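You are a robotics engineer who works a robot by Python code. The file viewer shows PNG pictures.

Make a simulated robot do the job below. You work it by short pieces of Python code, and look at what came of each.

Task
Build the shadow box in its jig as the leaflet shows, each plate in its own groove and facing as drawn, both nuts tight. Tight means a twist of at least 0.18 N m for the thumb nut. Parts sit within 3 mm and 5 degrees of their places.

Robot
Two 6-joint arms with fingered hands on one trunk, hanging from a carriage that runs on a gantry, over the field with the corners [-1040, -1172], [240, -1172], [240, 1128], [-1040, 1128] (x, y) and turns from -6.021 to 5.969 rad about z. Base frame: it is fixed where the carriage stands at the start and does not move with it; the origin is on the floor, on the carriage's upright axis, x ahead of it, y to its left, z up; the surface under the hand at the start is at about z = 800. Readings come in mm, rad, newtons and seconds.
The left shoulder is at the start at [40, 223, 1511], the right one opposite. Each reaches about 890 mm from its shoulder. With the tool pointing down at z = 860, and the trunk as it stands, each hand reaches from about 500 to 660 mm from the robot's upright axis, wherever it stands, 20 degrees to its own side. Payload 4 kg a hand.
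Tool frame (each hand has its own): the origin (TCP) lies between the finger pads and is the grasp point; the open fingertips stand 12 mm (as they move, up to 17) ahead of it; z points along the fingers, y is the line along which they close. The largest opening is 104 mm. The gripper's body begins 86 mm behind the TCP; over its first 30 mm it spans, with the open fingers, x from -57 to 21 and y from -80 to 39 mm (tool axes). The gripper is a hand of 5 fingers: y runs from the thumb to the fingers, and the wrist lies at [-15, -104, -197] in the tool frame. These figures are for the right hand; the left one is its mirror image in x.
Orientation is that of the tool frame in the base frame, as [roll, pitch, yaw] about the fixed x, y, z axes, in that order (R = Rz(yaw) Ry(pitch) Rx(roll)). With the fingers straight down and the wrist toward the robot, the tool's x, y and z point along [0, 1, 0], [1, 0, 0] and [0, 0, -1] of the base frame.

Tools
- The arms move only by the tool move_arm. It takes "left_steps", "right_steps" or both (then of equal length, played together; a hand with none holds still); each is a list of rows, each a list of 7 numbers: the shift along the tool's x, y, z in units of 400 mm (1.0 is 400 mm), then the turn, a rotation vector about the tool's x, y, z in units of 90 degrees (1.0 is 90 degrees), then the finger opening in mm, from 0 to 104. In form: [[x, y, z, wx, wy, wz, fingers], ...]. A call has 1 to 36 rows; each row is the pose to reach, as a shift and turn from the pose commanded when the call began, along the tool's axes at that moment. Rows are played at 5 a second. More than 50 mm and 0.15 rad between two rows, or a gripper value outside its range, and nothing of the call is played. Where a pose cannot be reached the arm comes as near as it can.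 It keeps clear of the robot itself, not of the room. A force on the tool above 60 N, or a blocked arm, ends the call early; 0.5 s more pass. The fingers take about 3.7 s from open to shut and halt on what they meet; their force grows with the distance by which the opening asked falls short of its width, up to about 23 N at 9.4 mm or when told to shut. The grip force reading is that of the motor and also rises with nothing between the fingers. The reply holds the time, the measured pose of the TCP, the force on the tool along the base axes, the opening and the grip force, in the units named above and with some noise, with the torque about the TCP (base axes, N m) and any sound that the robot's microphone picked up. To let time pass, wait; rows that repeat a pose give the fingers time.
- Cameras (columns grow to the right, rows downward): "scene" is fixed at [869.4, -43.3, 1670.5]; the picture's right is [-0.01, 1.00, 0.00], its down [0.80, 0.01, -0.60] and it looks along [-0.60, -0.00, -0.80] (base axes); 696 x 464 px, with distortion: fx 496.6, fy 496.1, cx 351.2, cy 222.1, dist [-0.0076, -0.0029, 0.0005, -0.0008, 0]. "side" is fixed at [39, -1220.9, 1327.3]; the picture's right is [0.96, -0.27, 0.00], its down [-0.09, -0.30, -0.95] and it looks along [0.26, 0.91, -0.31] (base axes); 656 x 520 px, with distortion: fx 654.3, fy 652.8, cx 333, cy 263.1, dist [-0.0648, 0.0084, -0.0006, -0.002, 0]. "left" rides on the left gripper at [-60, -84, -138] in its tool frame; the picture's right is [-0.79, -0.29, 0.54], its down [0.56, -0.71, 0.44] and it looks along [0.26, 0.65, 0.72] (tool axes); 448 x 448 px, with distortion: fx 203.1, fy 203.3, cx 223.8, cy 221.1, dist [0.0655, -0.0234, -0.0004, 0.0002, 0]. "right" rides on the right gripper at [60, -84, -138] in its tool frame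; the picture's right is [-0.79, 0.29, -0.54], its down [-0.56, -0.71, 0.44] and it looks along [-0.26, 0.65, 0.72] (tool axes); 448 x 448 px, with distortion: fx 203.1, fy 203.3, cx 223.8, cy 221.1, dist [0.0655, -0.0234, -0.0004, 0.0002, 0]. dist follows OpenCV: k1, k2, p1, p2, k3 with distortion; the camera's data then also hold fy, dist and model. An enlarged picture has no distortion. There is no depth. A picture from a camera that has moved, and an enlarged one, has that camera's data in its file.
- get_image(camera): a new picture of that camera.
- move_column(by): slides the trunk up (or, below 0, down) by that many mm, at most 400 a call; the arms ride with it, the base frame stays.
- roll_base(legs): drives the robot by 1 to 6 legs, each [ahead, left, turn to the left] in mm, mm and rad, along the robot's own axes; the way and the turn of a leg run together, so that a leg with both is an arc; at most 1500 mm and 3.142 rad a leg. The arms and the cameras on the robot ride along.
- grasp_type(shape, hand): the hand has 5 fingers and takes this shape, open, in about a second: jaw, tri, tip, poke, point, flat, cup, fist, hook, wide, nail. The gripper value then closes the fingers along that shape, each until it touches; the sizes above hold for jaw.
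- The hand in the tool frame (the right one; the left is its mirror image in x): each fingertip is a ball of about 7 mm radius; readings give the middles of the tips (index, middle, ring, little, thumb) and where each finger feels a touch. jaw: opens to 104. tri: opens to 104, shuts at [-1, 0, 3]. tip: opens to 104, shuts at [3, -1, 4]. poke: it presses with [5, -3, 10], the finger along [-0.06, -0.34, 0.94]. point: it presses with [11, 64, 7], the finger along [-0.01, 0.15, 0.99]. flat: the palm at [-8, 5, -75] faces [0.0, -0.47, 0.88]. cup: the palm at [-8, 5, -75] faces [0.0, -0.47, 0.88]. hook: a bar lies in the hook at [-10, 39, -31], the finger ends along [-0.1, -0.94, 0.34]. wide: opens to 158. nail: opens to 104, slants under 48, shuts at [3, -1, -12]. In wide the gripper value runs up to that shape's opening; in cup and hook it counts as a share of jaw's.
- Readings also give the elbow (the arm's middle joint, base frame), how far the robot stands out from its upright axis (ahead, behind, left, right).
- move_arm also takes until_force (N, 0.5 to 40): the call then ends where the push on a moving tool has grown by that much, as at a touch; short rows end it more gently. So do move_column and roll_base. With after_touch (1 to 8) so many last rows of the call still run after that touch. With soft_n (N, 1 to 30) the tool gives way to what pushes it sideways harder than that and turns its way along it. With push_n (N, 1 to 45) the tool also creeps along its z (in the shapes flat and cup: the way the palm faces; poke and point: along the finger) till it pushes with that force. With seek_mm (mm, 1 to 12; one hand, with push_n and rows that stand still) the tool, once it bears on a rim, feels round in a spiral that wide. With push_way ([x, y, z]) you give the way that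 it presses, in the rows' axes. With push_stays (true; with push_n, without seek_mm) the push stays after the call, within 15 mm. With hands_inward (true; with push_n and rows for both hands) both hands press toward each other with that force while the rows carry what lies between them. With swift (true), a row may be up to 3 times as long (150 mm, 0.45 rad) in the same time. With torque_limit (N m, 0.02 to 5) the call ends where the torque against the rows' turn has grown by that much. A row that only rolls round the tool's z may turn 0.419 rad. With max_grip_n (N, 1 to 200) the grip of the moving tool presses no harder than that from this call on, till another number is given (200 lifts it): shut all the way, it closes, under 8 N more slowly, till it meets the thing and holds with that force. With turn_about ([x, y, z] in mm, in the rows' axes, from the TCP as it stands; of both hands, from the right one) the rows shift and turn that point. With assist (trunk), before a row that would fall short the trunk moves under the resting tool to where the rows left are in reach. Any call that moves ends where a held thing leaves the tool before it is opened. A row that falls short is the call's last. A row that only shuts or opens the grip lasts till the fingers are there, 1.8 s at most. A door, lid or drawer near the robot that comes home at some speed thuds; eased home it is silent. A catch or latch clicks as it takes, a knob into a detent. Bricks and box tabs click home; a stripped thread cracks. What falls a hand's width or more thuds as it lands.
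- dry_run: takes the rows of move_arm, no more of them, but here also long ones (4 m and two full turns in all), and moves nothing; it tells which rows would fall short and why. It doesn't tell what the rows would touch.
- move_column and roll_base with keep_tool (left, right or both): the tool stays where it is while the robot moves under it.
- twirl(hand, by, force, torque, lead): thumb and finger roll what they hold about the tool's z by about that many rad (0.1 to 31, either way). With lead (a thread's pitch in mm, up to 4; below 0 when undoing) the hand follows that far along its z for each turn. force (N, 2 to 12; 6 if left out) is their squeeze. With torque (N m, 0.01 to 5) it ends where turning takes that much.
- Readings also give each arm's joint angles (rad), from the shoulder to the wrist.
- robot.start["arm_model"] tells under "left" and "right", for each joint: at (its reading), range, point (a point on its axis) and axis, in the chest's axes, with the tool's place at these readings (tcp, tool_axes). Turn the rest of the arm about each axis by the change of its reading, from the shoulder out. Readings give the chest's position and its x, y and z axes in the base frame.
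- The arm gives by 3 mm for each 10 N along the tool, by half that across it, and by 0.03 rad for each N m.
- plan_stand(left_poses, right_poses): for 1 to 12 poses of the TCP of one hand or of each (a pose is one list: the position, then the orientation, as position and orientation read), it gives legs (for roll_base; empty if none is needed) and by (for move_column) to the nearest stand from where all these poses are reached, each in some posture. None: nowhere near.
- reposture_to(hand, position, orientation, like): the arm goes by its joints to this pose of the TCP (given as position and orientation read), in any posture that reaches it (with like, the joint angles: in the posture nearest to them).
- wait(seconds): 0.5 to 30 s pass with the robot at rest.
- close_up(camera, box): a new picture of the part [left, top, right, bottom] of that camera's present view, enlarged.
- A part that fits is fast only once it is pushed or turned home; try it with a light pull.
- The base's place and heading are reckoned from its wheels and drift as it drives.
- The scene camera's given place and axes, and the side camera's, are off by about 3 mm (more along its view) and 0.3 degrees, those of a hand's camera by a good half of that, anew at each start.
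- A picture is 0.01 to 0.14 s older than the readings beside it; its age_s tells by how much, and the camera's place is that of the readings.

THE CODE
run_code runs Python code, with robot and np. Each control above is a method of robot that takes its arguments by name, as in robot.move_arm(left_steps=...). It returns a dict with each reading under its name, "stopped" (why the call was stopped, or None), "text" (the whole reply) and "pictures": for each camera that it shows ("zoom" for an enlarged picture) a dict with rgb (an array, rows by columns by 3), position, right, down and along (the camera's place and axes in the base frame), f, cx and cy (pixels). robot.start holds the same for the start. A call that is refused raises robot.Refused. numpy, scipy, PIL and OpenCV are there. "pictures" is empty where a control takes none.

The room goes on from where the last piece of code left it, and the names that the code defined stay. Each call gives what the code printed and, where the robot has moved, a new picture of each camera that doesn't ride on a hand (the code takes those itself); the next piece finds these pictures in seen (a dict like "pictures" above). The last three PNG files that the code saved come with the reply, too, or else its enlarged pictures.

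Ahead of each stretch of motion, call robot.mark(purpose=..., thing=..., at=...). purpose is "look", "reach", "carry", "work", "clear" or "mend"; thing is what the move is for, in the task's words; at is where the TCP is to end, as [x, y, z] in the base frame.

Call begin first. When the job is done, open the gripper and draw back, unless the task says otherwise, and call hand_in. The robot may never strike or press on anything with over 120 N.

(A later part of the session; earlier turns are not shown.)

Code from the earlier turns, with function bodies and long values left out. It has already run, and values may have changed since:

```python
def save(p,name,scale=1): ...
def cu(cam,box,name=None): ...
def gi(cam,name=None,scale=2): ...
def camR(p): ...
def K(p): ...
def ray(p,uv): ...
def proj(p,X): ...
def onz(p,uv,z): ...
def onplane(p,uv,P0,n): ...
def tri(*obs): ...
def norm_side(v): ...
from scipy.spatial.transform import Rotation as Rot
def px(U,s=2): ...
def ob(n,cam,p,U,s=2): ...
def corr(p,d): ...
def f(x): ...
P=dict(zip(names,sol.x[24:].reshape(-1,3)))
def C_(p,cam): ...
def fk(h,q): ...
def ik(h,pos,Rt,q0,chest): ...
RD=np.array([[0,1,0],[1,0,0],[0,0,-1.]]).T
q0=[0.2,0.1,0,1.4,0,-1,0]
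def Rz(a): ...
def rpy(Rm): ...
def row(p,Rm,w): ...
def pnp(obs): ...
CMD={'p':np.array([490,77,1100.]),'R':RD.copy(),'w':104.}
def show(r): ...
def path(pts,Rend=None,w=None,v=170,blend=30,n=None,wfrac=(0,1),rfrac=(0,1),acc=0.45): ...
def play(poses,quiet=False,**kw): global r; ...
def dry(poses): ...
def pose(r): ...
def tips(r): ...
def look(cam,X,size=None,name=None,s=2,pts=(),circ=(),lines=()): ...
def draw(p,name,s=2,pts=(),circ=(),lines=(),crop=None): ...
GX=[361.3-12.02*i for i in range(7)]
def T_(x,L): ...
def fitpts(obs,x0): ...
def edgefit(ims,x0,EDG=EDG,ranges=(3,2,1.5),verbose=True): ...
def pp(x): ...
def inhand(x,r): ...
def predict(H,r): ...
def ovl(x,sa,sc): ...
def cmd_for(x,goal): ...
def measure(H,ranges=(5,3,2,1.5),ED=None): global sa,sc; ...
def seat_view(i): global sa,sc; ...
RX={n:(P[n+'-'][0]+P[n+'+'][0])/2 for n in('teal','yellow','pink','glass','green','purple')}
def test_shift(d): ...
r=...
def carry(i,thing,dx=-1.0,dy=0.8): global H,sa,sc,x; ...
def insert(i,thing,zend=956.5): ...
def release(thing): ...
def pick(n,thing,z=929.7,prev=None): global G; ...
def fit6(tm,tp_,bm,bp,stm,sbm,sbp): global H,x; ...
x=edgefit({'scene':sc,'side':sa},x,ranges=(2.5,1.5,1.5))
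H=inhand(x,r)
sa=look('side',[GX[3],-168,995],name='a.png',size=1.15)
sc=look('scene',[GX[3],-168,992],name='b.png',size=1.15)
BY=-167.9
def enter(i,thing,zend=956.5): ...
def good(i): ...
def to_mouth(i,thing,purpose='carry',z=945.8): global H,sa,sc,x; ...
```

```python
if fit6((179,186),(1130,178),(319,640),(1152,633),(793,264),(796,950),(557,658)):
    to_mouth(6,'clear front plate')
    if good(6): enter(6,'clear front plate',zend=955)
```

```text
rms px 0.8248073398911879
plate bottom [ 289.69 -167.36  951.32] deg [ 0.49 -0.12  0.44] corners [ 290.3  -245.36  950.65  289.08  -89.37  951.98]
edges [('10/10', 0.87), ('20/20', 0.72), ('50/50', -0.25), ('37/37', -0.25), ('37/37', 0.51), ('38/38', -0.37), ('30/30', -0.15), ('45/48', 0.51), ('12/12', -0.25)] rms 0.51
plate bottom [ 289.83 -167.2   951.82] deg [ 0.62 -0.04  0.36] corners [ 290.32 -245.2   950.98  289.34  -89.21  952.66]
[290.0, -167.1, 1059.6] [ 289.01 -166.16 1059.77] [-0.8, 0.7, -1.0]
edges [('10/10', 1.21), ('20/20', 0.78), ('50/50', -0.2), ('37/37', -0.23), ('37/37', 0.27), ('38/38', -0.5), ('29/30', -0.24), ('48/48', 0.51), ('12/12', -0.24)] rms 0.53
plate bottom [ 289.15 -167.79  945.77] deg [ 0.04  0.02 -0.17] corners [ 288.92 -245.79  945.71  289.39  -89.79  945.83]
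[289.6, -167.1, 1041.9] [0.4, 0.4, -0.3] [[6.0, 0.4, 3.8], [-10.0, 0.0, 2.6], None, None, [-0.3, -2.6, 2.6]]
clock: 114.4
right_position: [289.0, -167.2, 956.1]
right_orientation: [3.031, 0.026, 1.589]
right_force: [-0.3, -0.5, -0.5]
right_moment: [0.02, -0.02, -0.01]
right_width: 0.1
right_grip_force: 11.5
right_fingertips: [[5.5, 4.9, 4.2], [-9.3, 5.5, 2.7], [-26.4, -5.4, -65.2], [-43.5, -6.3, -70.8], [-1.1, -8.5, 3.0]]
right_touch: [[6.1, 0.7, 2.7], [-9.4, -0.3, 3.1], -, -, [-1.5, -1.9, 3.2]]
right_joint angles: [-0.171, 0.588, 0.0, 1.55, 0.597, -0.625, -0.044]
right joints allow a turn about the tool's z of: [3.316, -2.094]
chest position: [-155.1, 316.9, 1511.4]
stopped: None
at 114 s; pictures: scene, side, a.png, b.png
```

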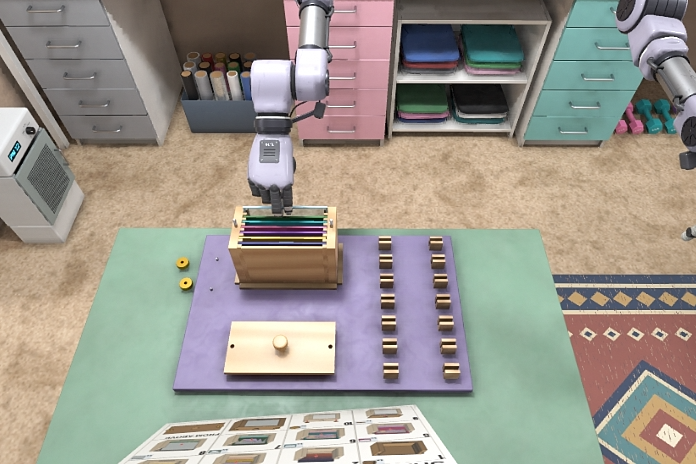

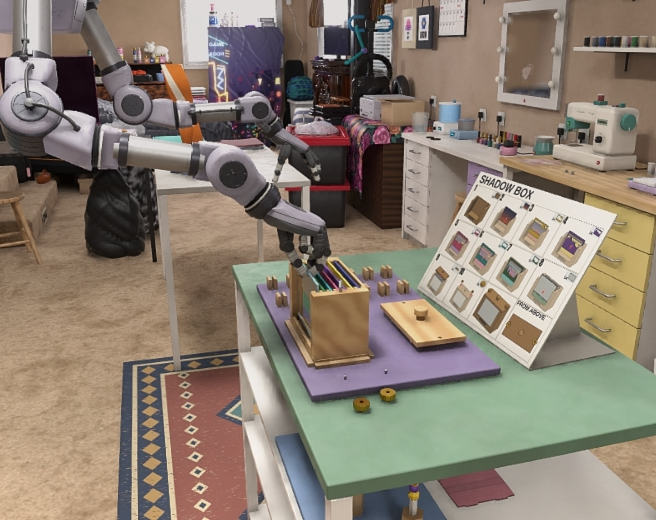

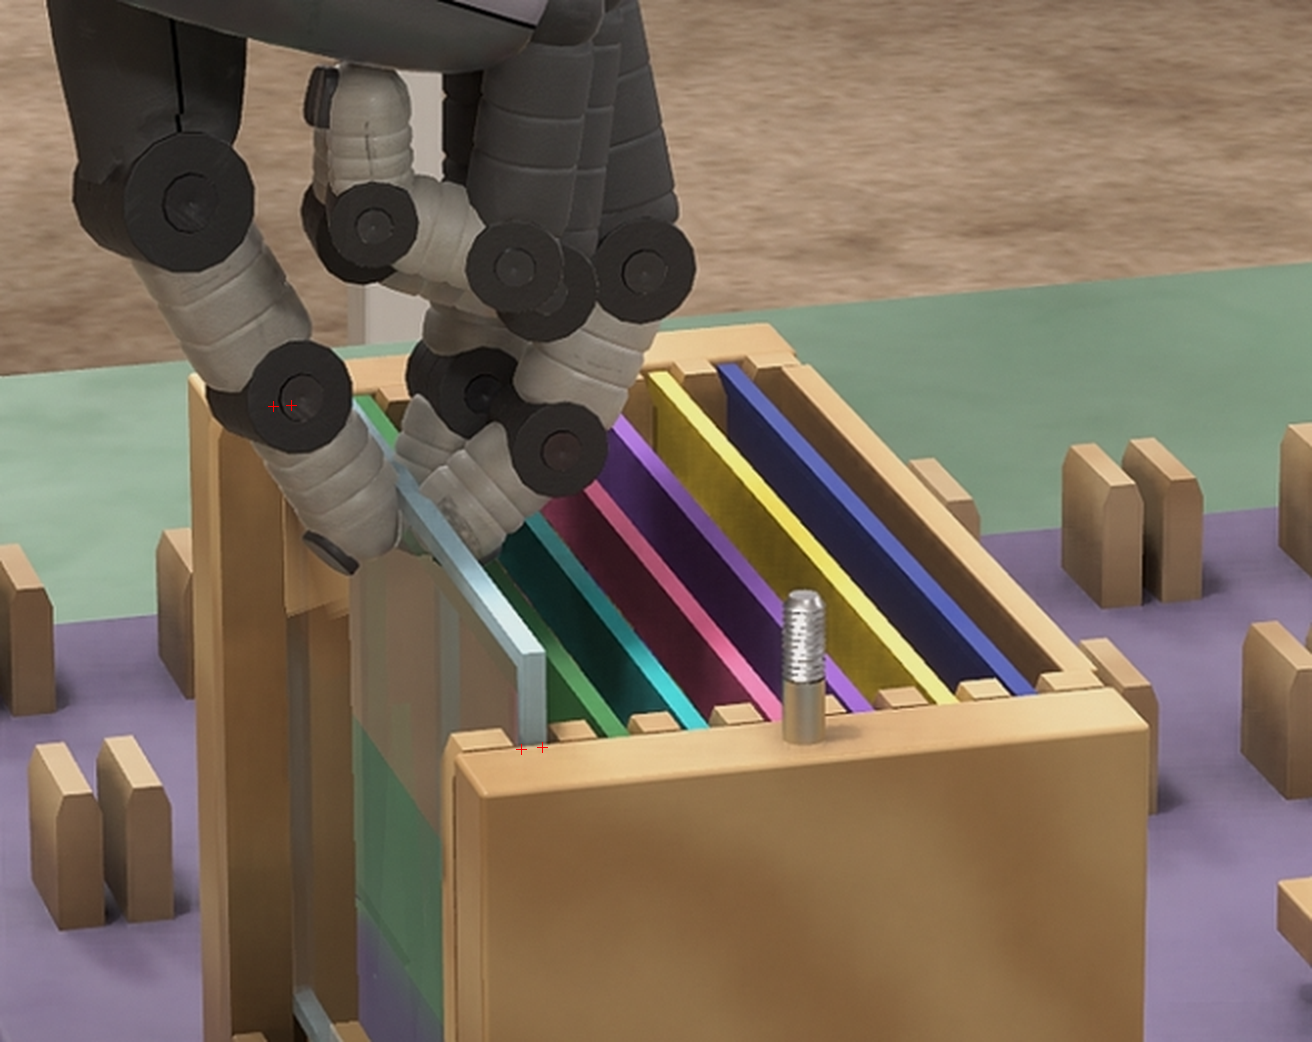

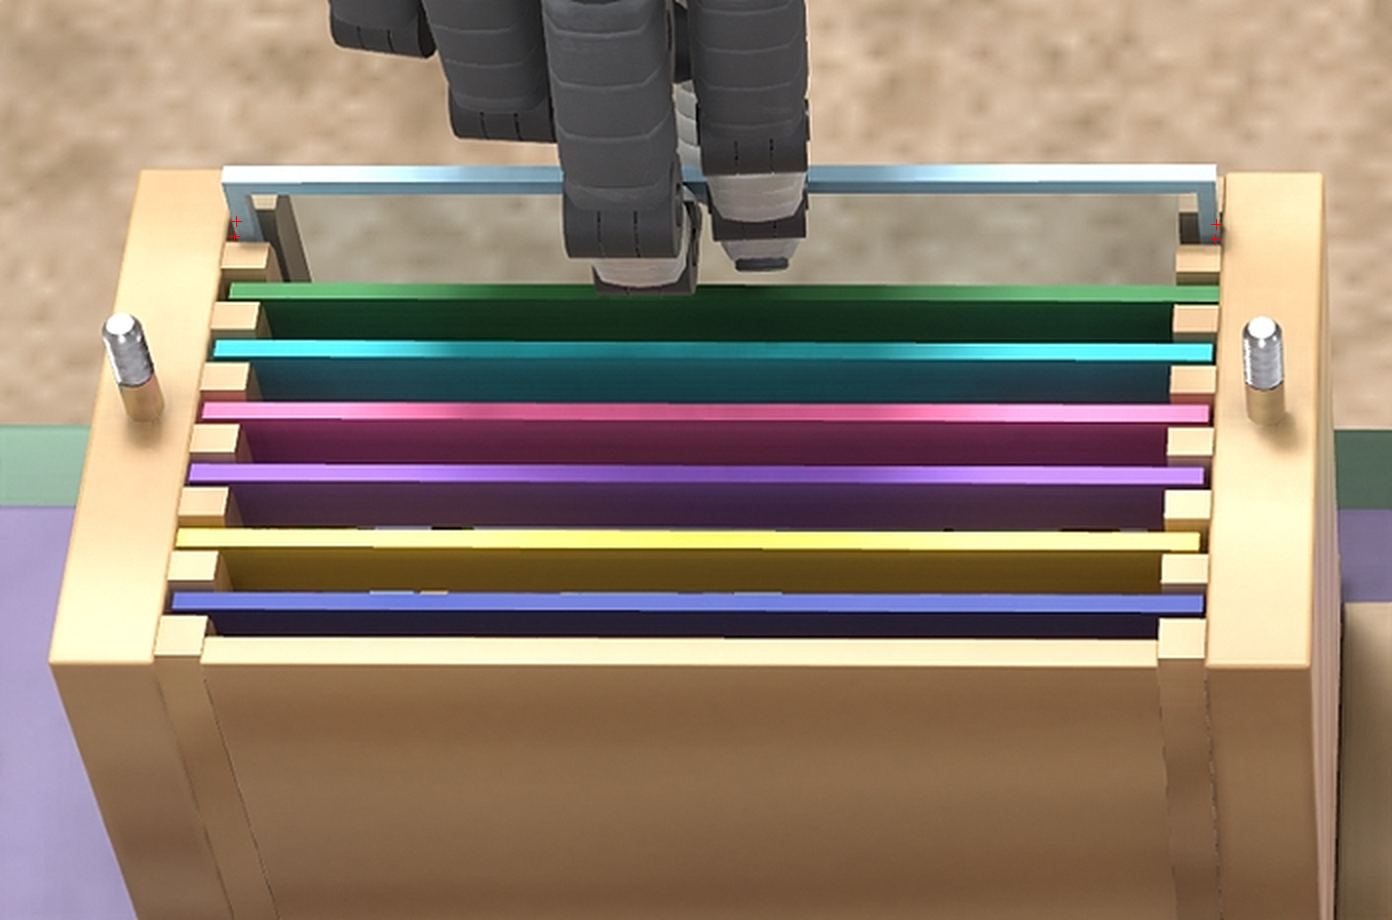

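```python
release('clear front plate')
seat_view(6)
ch0=np.array(r['chest position'])
tg4=[(510,-167,856,0),(510,-167,1010,0),(325,-167,1010,0),(325,-167,972,0),(369,-373,990,0),(369,-373,813,0),(319,-390,813,0),(325,-255,975,0),(325,-255,965,-.7),(325,-81,995,0),(325,-81,965,0),(325,-81,965,-.6)]
for ch in [(-100,170,1511),(-90,190,1511),(-110,190,1480),(-120,200,1460)]:
    ch=np.array(ch,float);d=ch-ch0
    print(ch,robot.dry_run(right_steps=[row(np.array(t[:3])-d,Rz(t[3])@RD,12) for t in tg4])['text'].split('\n')[0])
    for t in tg4:
        q,e_,mg=ik('right',np.array(t[:3]),Rz(t[3])@RD,q0,ch);print('  ',t,q,round(e_,1))
```

```text
released 11.5 None []
[-100.  170. 1511.] right hand would fall short: row 1, 6, 7, 12 (row 1: the arm is stretched; short by 4.0 mm and 0.0 rad; the last pose is in reach with the trunk moved by 50.0 mm; with assist the robot looks for a place from which the rows are in reach)
   (510, -167, 856, 0) [ 0.71  0.11  0.    0.23  0.35 -0.31 -0.34] 4.0
   (510, -167, 1010, 0) [ 0.39  0.14  0.    1.28  0.16 -1.03 -0.05] 0.0
   (325, -167, 1010, 0) [-0.19  0.26  0.    1.95  0.2  -1.1   0.11] 0.0
   (325, -167, 972, 0) [-0.19  0.23  0.    1.83  0.18 -0.99  0.07] 0.0
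   (369, -373, 990, 0) [-0.    0.71  0.    1.42  0.79 -0.82 -0.13] 0.0
   (369, -373, 813, 0) [ 0.48  0.47  0.    0.35  1.23 -0.46 -1.12] 14.7
   (319, -390, 813, 0) [ 0.4   0.54  0.    0.37  1.41 -0.52 -1.25] 2.5
   (325, -255, 975, 0) [-0.21  0.51  0.    1.75  0.43 -0.88  0.11] 0.0
   (325, -255, 965, -0.7) [-0.13  0.26  0.    1.66 -0.21 -1.06  0.86] 0.0
   (325, -81, 995, 0) [-0.17 -0.07  0.    1.92 -0.06 -1.11 -0.03] 0.0
   (325, -81, 965, 0) [-0.17 -0.07  0.    1.83 -0.05 -1.01 -0.02] 0.0
   (325, -81, 965, -0.6) [-0.14 -0.23  0.    1.69 -0.62 -1.02  0.69] 0.0
[ -90.  190. 1511.] right hand would fall short: row 6, 7 (row 6: the arm is stretched; short by 31.0 mm and 0.0 rad; another posture of the arm reaches the last pose; with assist the robot looks for a place from which the rows are in reach)
   (510, -167, 856, 0) [ 0.71  0.14  0.    0.24  0.44 -0.33 -0.43] 0.8
   (510, -167, 1010, 0) [ 0.36  0.19  0.    1.31  0.22 -1.03 -0.06] 0.0
   (325, -167, 1010, 0) [-0.23  0.35  0.    1.96  0.25 -1.06  0.15] 0.0
   (325, -167, 972, 0) [-0.23  0.3   0.    1.84  0.24 -0.96  0.1 ] 0.0
   (369, -373, 990, 0) [-0.02  0.76  0.    1.4   0.87 -0.78 -0.17] 0.0
   (369, -373, 813, 0) [ 0.46  0.5   0.    0.36  1.28 -0.47 -1.15] 19.0
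   (319, -390, 813, 0) [ 0.38  0.57  0.    0.37  1.45 -0.53 -1.28] 8.1
   (325, -255, 975, 0) [-0.25  0.58  0.    1.74  0.48 -0.83  0.13] 0.0
   (325, -255, 965, -0.7) [-0.17  0.33  0.    1.67 -0.16 -1.04  0.88] 0.0
   (325, -81, 995, 0) [-0.2   0.    0.    1.95  0.   -1.1   0.  ] 0.0
   (325, -81, 965, 0) [-0.2   0.    0.    1.85  0.   -1.    0.  ] 0.0
   (325, -81, 965, -0.6) [-0.17 -0.17  0.    1.73 -0.56 -1.03  0.68] 0.0
[-110.  190. 1480.] right hand would fall short: row 6 (row 6: the arm is stretched; short by 14.0 mm and 0.0 rad; another posture of the arm reaches the last pose; with assist the robot looks for a place from which the rows are in reach)
   (510, -167, 856, 0) [ 0.63  0.14  0.    0.49  0.3  -0.49 -0.27] 0.0
   (510, -167, 1010, 0) [ 0.43  0.19  0.    1.3   0.21 -1.1  -0.06] 0.0
   (325, -167, 1010, 0) [-0.16  0.36  0.    1.99  0.27 -1.16  0.16] 0.0
   (325, -167, 972, 0) [-0.17  0.32  0.    1.89  0.25 -1.06  0.11] 0.0
   (369, -373, 990, 0) [ 0.03  0.78  0.    1.43  0.86 -0.86 -0.13] 0.0
   (369, -373, 813, 0) [ 0.52  0.51  0.    0.35  1.2  -0.53 -1.08] 8.4
   (319, -390, 813, 0) [ 0.31  0.58  0.    0.59  1.26 -0.57 -0.99] 0.0
   (325, -255, 975, 0) [-0.2   0.61  0.    1.79  0.5  -0.91  0.16] 0.0
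   (325, -255, 965, -0.7) [-0.11  0.34  0.    1.72 -0.13 -1.14  0.85] 0.0
   (325, -81, 995, 0) [-0.13  0.    0.    1.98  0.   -1.21  0.  ] 0.0
   (325, -81, 965, 0) [-0.14  0.    0.    1.9   0.   -1.11  0.  ] 0.0
   (325, -81, 965, -0.6) [-0.11 -0.18  0.    1.78 -0.55 -1.13  0.63] 0.0
[-120.  200. 1460.] right hand would fall short: row 6 (row 6: the arm is stretched; short by 10.0 mm and 0.0 rad; another posture of the arm reaches the last pose; with assist the robot looks for a place from which the rows are in reach)
   (510, -167, 856, 0) [ 0.63  0.16  0.    0.55  0.3  -0.56 -0.26] 0.0
   (510, -167, 1010, 0) [ 0.48  0.21  0.    1.3   0.23 -1.13 -0.06] 0.0
   (325, -167, 1010, 0) [-0.13  0.42  0.    2.01  0.32 -1.21  0.19] 0.0
   (325, -167, 972, 0) [-0.14  0.37  0.    1.91  0.29 -1.11  0.13] 0.0
   (369, -373, 990, 0) [ 0.07  0.8   0.    1.42  0.89 -0.9  -0.14] 0.0
   (369, -373, 813, 0) [ 0.56  0.53  0.    0.35  1.17 -0.57 -1.05] 5.7
   (319, -390, 813, 0) [ 0.29  0.6   0.    0.67  1.2  -0.61 -0.89] 0.0
   (325, -255, 975, 0) [-0.17  0.66  0.    1.8   0.54 -0.94  0.17] 0.0
   (325, -255, 965, -0.7) [-0.08  0.38  0.    1.74 -0.08 -1.19  0.84] 0.0
   (325, -81, 995, 0) [-0.09  0.04  0.    2.01  0.03 -1.27  0.02] 0.0
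   (325, -81, 965, 0) [-0.11  0.04  0.    1.93  0.03 -1.17  0.01] 0.0
   (325, -81, 965, -0.6) [-0.07 -0.16  0.    1.81 -0.51 -1.19  0.6 ] 0.0
at 116 s; pictures: scene, side, a.png, b.png
```

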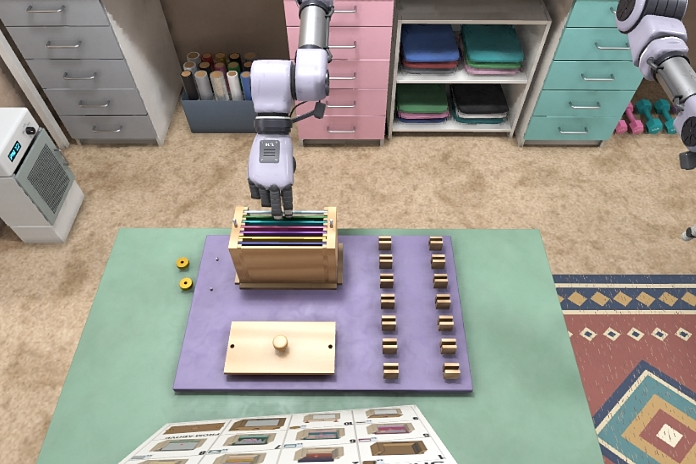

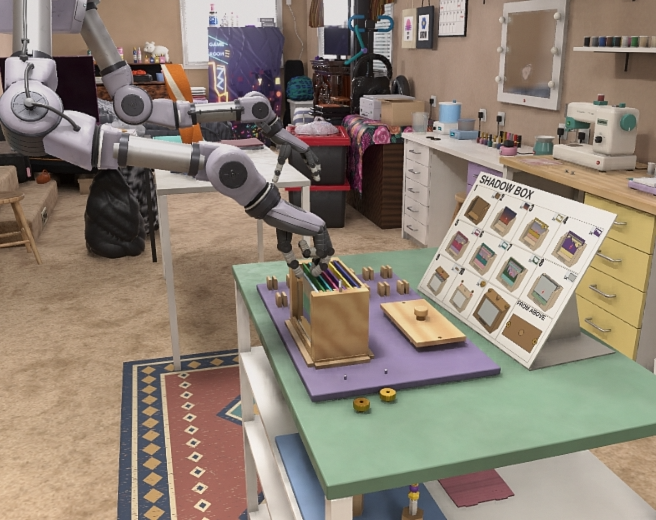

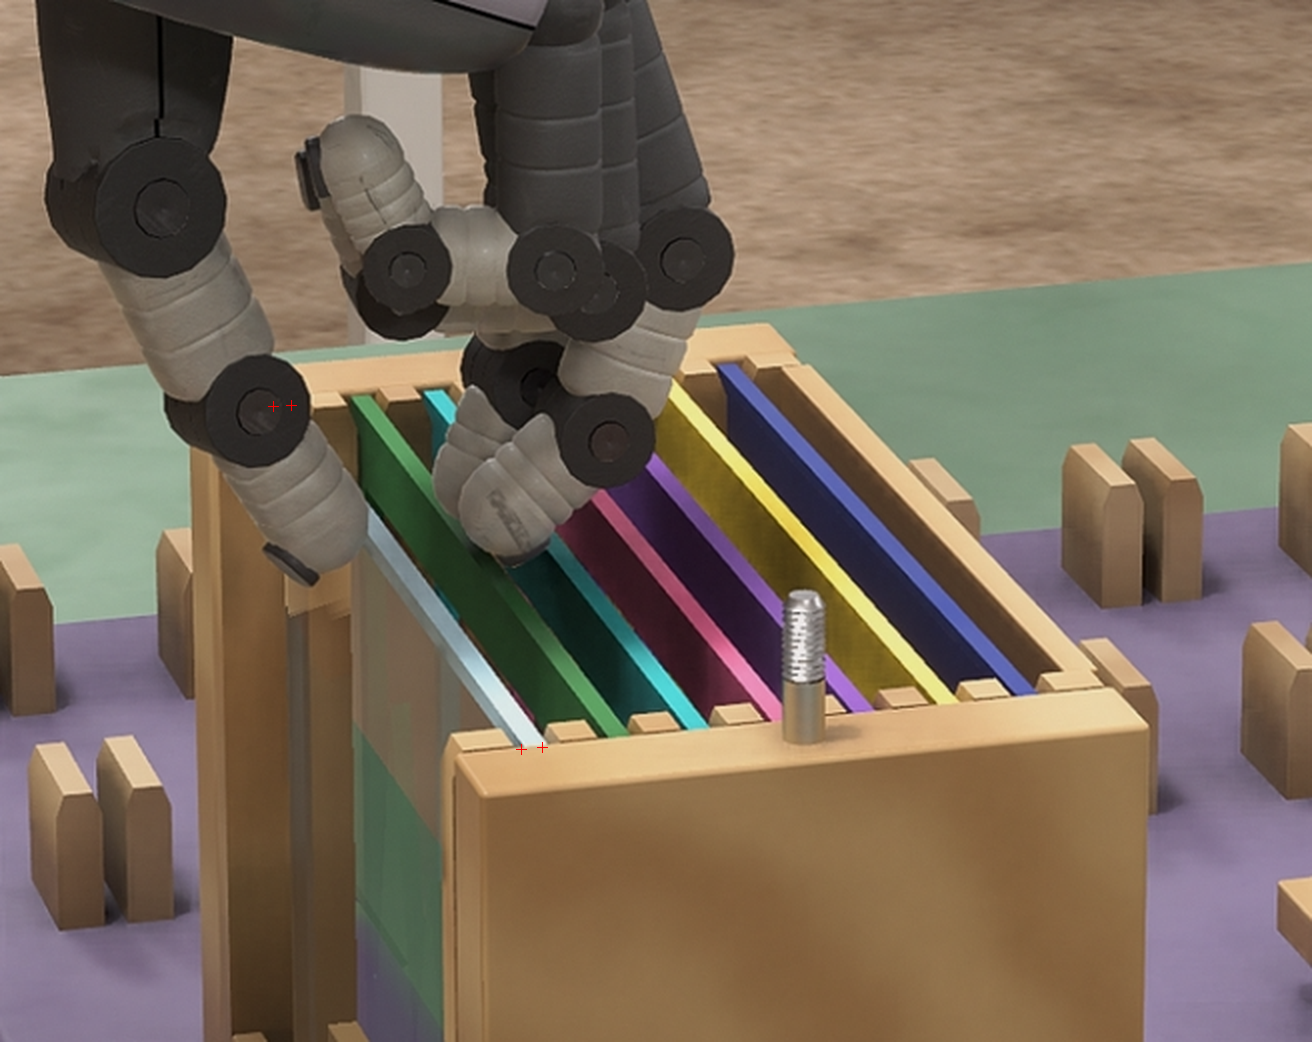

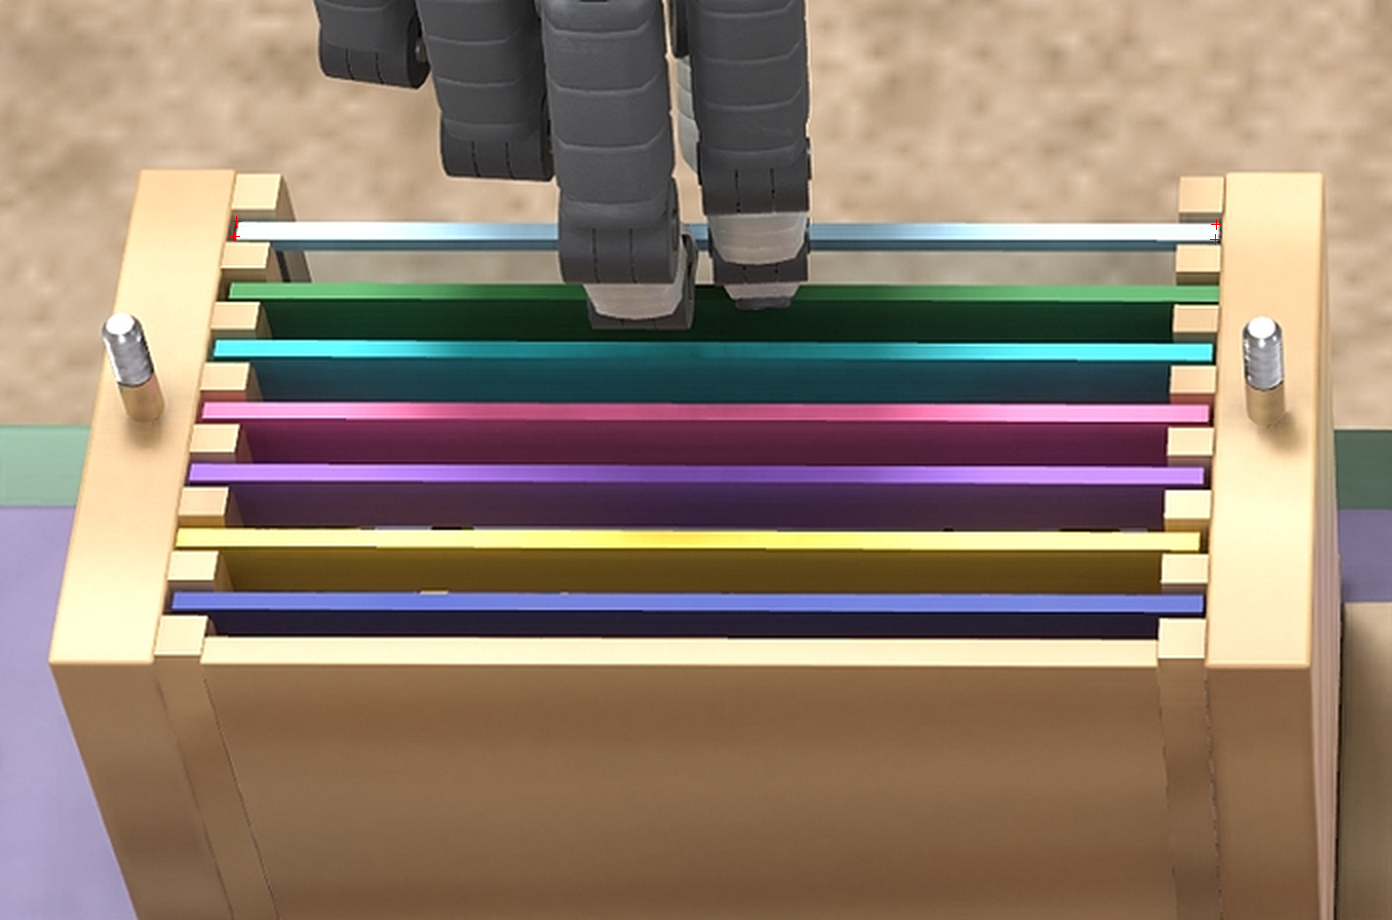

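```python
ch=np.array([-105,172,1441.]);d=ch-ch0
print(robot.dry_run(right_steps=[row(np.array(t[:3])-d,Rz(t[3])@RD,12) for t in tg4[:-1]+[(325,-81,965,-.3),(325,-81,965,.6)]])['text'].split('\n')[0])
for t in tg4: print(t,*ik('right',np.array(t[:3]),Rz(t[3])@RD,q0,ch)[:1])
c=CMD['p']
ps=path([[c[0],c[1],990],[470,-167,990]],Rend=RD,w=44,v=150,blend=35,acc=0.5,wfrac=(.15,1),rfrac=(.15,1))
t=robot.dry_run(right_steps=[row(*p) for p in ps])['text'];print(t)
if t.startswith('every'):
    robot.mark(purpose='reach',thing='lid',at=[510,-167,856])
    play(ps,quiet=True)
    r=robot.roll_base(legs=[[float(d[0]),float(d[1]),0]],keep_tool='right');show(r)
    r=robot.move_column(by=-70);show(r)
    CMD['p'],CMD['R']=pose(r)
    sa=look('side',[490,-167,890],name='a.png',circ=[(t,7) for t in tips(r)])
    sc=look('scene',[490,-167,890],name='b.png',circ=[(t,7) for t in tips(r)])
```

```text
every row is in reach
(510, -167, 856, 0) [ 0.47  0.12  0.    0.89  0.18 -0.72 -0.12]
(510, -167, 1010, 0) [ 0.43  0.17  0.    1.44  0.17 -1.23 -0.02]
(325, -167, 1010, 0) [-0.15  0.34  0.    2.12  0.24 -1.3   0.18]
(325, -167, 972, 0) [-0.17  0.3   0.    2.02  0.22 -1.19  0.14]
(369, -373, 990, 0) [-0.05  0.86  0.    1.61  0.83 -0.9   0.03]
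(369, -373, 813, 0) [ 0.22  0.53  0.    0.91  0.9  -0.64 -0.55]
(319, -390, 813, 0) [ 0.04  0.61  0.    1.07  0.98 -0.61 -0.51]
(325, -255, 975, 0) [-0.23  0.65  0.    1.94  0.48 -1.    0.26]
(325, -255, 965, -0.7) [-0.12  0.33  0.    1.87 -0.13 -1.28  0.83]
(325, -81, 995, 0) [-0.11 -0.08  0.    2.1  -0.06 -1.34 -0.04]
(325, -81, 965, 0) [-0.13 -0.07  0.    2.02 -0.06 -1.24 -0.03]
(325, -81, 965, -0.6) [-0.1  -0.28  0.    1.89 -0.6  -1.21  0.54]
every row is in reach
right fingertips at the last pose, as now bent (base frame): [[483.0, -160.0, 987.0], [484.0, -177.0, 987.0], [464.0, -193.0, 1047.0], [462.0, -209.0, 1054.0], [456.0, -167.0, 988.0]]
clock: 122.1
right_position: [469.2, -164.3, 989.0]
right_orientation: [3.139, -0.005, 1.578]
right_force: [0.7, -0.6, -0.4]
right_moment: [0.02, 0.03, 0.02]
right_width: 43.1
right_grip_force: 0.0
right_fingertips: [[8.6, 28.5, 4.3], [-9.8, 28.2, 3.9], [-26.1, -7.4, -55.0], [-41.7, -10.5, -61.9], [0.4, -30.3, 2.8]]
right_joint angles: [0.276, 0.164, 0.0, 1.379, 0.19, -1.009, -0.044]
chest position: [-103.6, 174.6, 1510.0]
stopped: None
clock: 123.5
right_position: [469.7, -163.7, 920.7]
right_orientation: [3.137, -0.005, 1.578]
right_force: [0.1, -0.9, 0.5]
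right_moment: [-0.03, -0.02, -0.02]
right_width: 43.1
right_grip_force: 0.0
right_fingertips: [[8.6, 28.5, 4.3], [-9.8, 28.2, 3.9], [-26.1, -7.4, -55.0], [-41.7, -10.5, -61.9], [0.4, -30.3, 2.8]]
right_joint angles: [0.274, 0.166, 0.0, 1.382, 0.19, -1.011, -0.044]
chest position: [-104.8, 174.7, 1441.4]
stopped: None
at 124 s; pictures: scene, side, a.png, b.png
```

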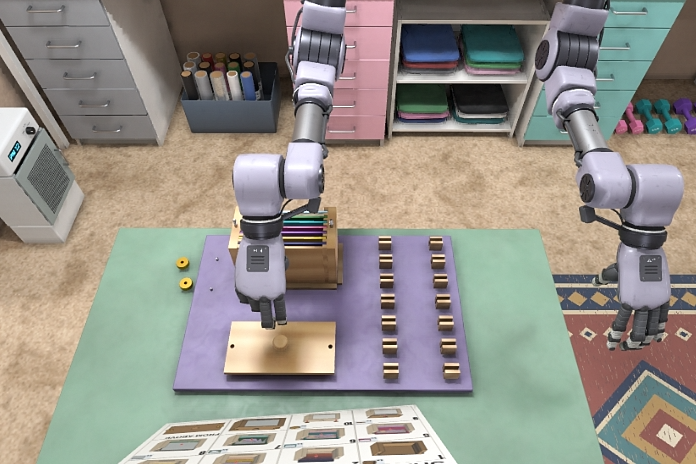

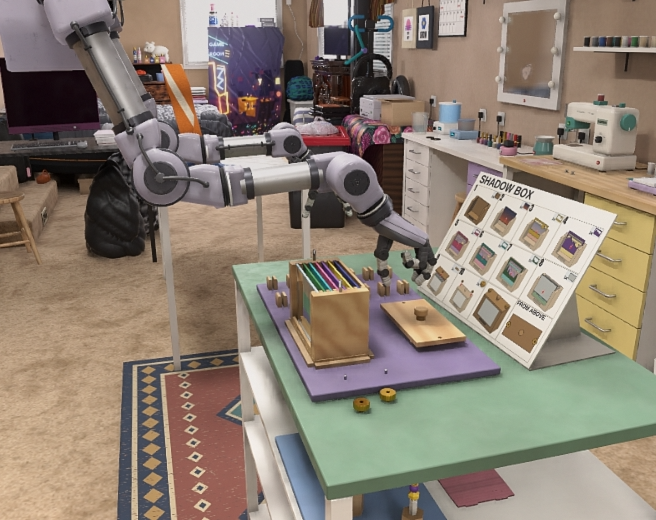

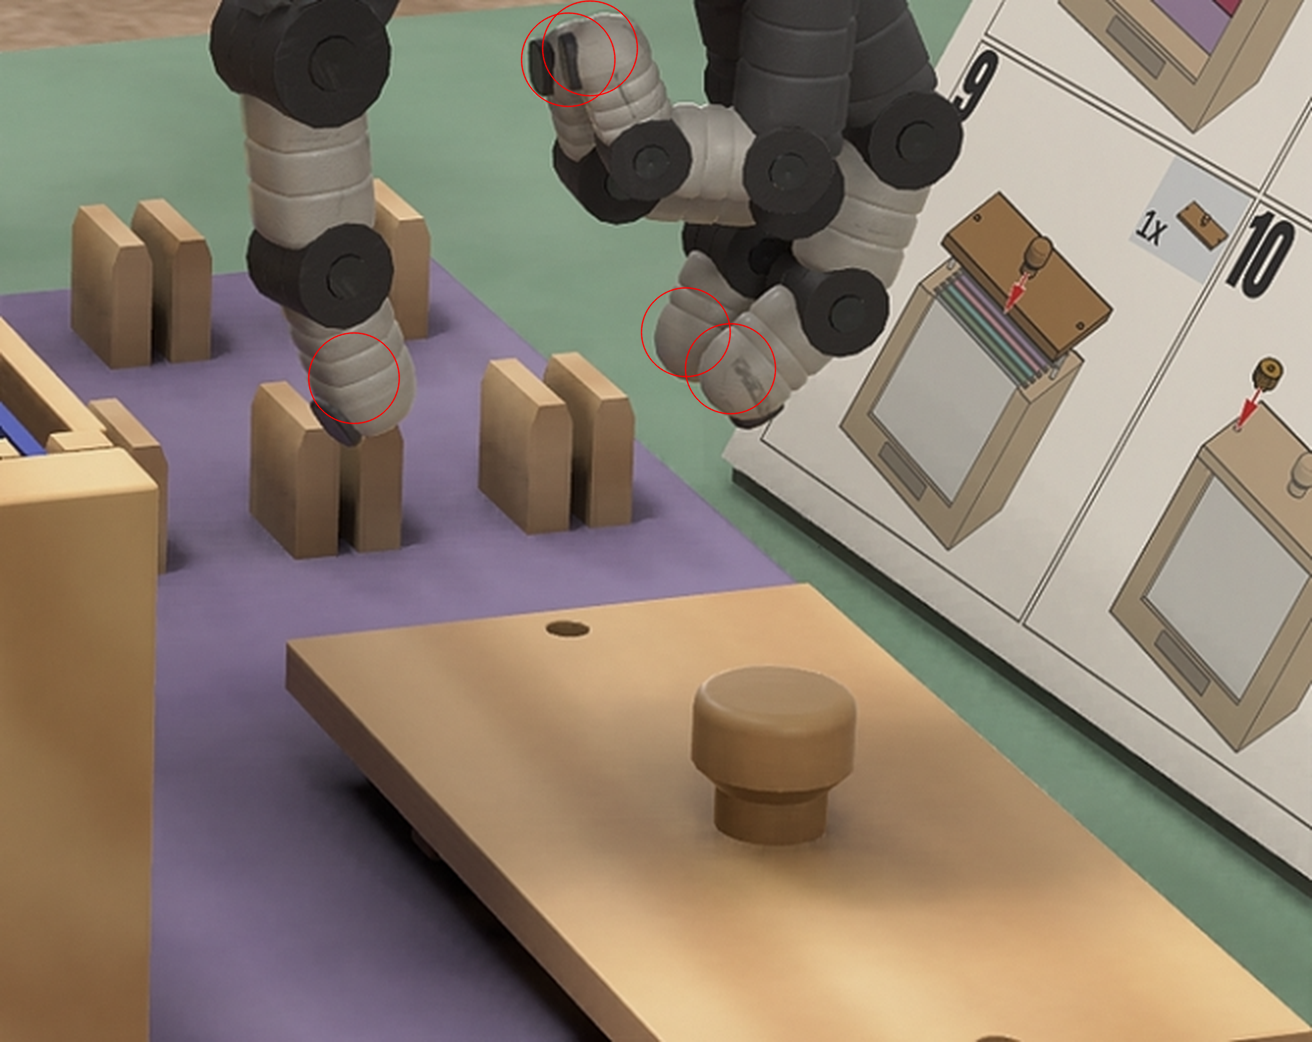

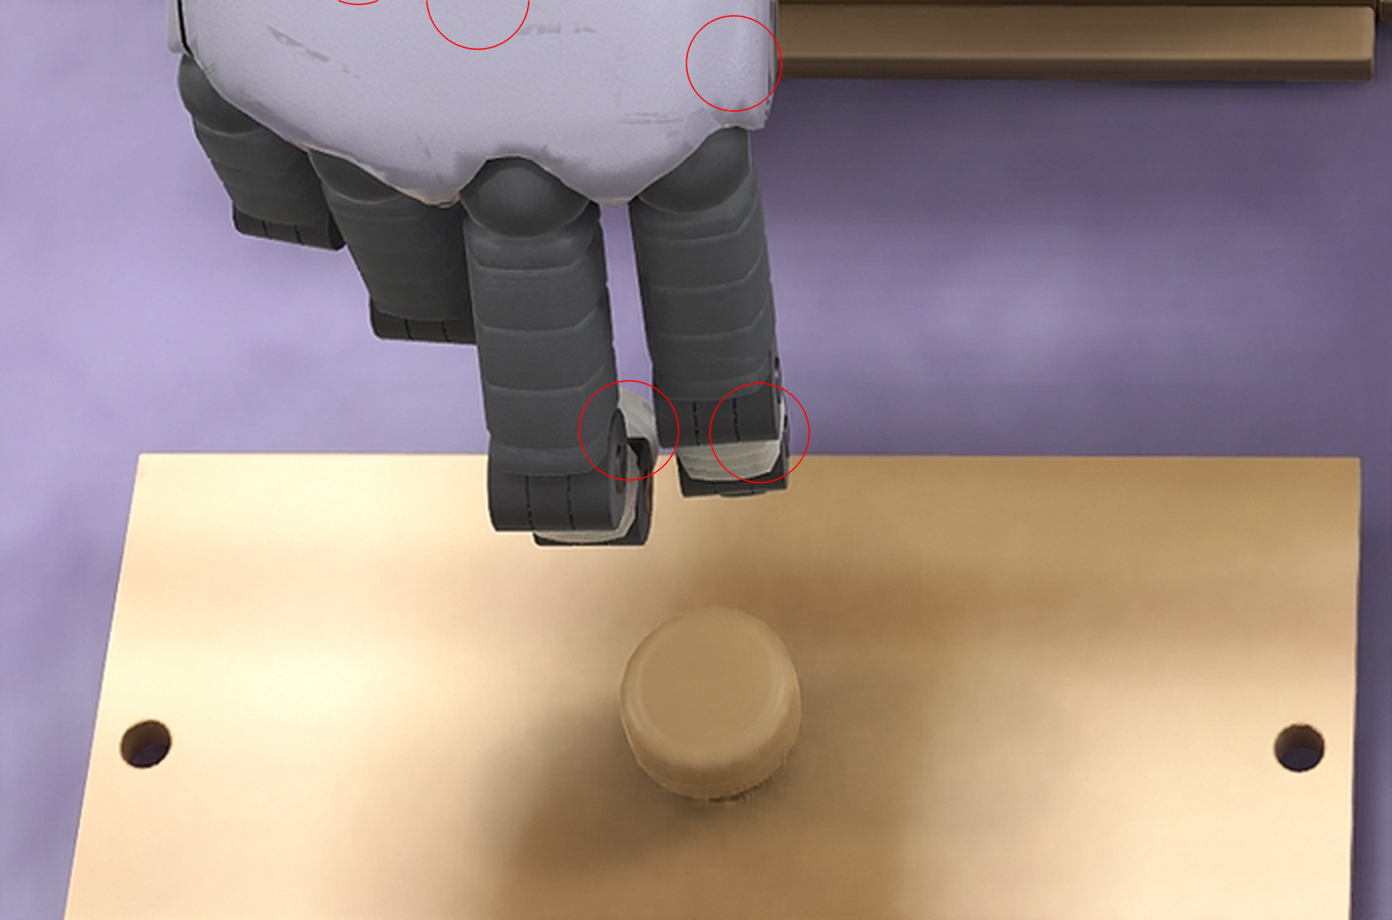

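```python
Rb=gi('right')
u=proj(Rb,[P[n] for n in P if n.startswith('lid')]);print(u)
R6=cu('right',[60,190,318,448]);draw(R6,'a.png',3,pts=[P[n] for n in P if n.startswith(('lid','box','pin','nut'))])
```

```text
[[244.35 330.52]
 [ 94.8  246.66]
 [147.94 188.29]
 [258.41 263.74]
 [247.64 289.99]
 [131.8  217.49]]
at 124 s; pictures: a.png
```

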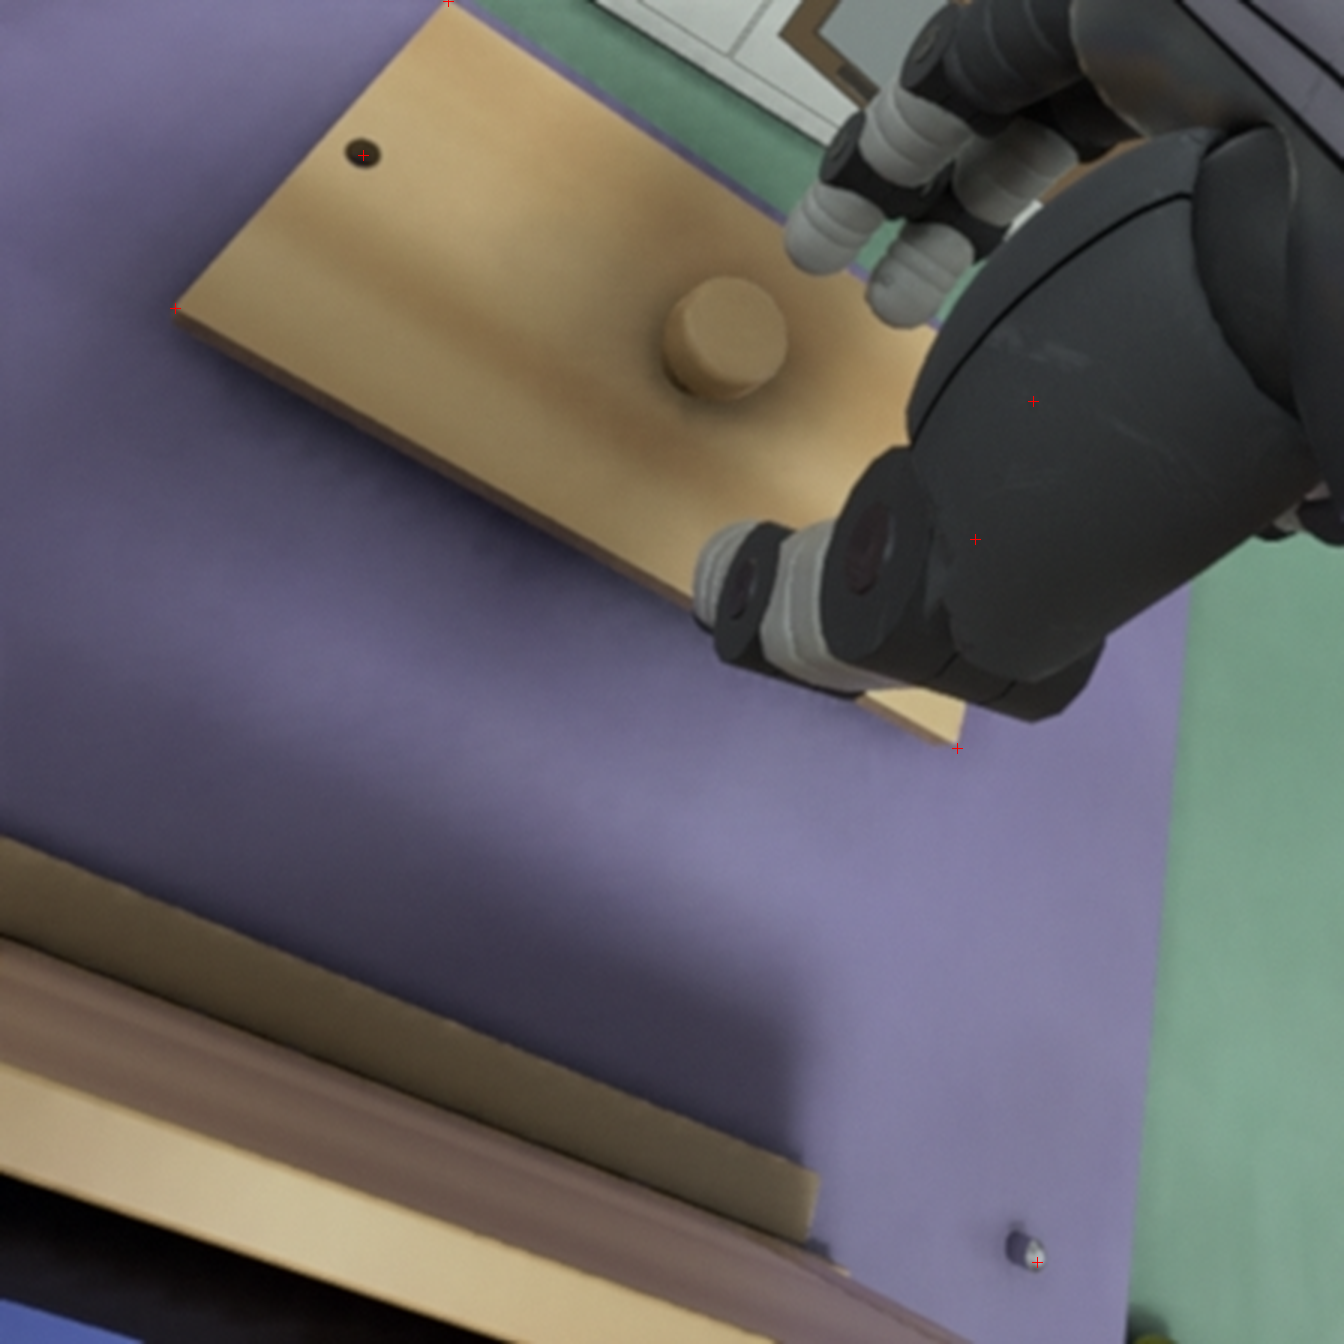

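```python
obs=[(R6,n,px(u,3)) for n,u in [('lidB+',(448,-1)),('lidH+',(363,153)),('lidF+',(177,306)),('lidF-',(958,743)),('pin2',(1037,1256))]]
d,e_=pnp(obs);p_,R_=pose(r);print(d[:3],np.degrees(d[3:]),e_,'TCP by hand cam',R6['position']+d[:3]+Rot.from_rotvec(d[3:]).apply(p_-R6['position']),p_)
OFF=np.array([0.2,-2.2,-0.4])
CMD['p']=p_+OFF
GL=np.array([510.3,-166.8,855.3])
robot.mark(purpose='reach',thing='lid',at=GL.tolist())
play(path([[GL[0],GL[1],895],GL],Rend=RD,w=36,v=90,blend=25,wfrac=(.5,1)))
sa=look('side',[510,-167,850],name='a.png',circ=[(t+OFF,7) for t in tips(r)])
sc=look('scene',[510,-167,850],name='b.png',circ=[(t+OFF,7) for t in tips(r)])
R6=cu('right',[150,195,290,335]);draw(R6,'c.png',2);
```

```text
[ 3.37 -5.78  3.96] [1.24 1.21 0.2 ] 0.16765000262736193 TCP by hand cam [ 470.31 -166.15  921.75] [ 469.7 -163.7  920.7]
clock: 125.4
right_position: [510.8, -165.9, 855.0]
right_orientation: [3.139, 0.001, 1.569]
right_force: [-0.2, -0.1, -0.1]
right_moment: [0.01, 0.0, -0.02]
right_width: 36.4
right_grip_force: 0.1
right_fingertips: [[8.1, 25.1, 3.7], [-9.9, 25.3, 3.9], [-26.1, -7.4, -55.0], [-41.7, -7.8, -61.8], [0.0, -25.9, 3.5]]
right_joint angles: [0.471, 0.124, 0.0, 0.885, 0.185, -0.716, -0.117]
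right joints allow a turn about the tool's z of: [1.222, -0.524]
chest position: [-105.0, 174.7, 1441.4]
stopped: None
at 125 s; pictures: scene, side, a.png, b.png, c.png
```

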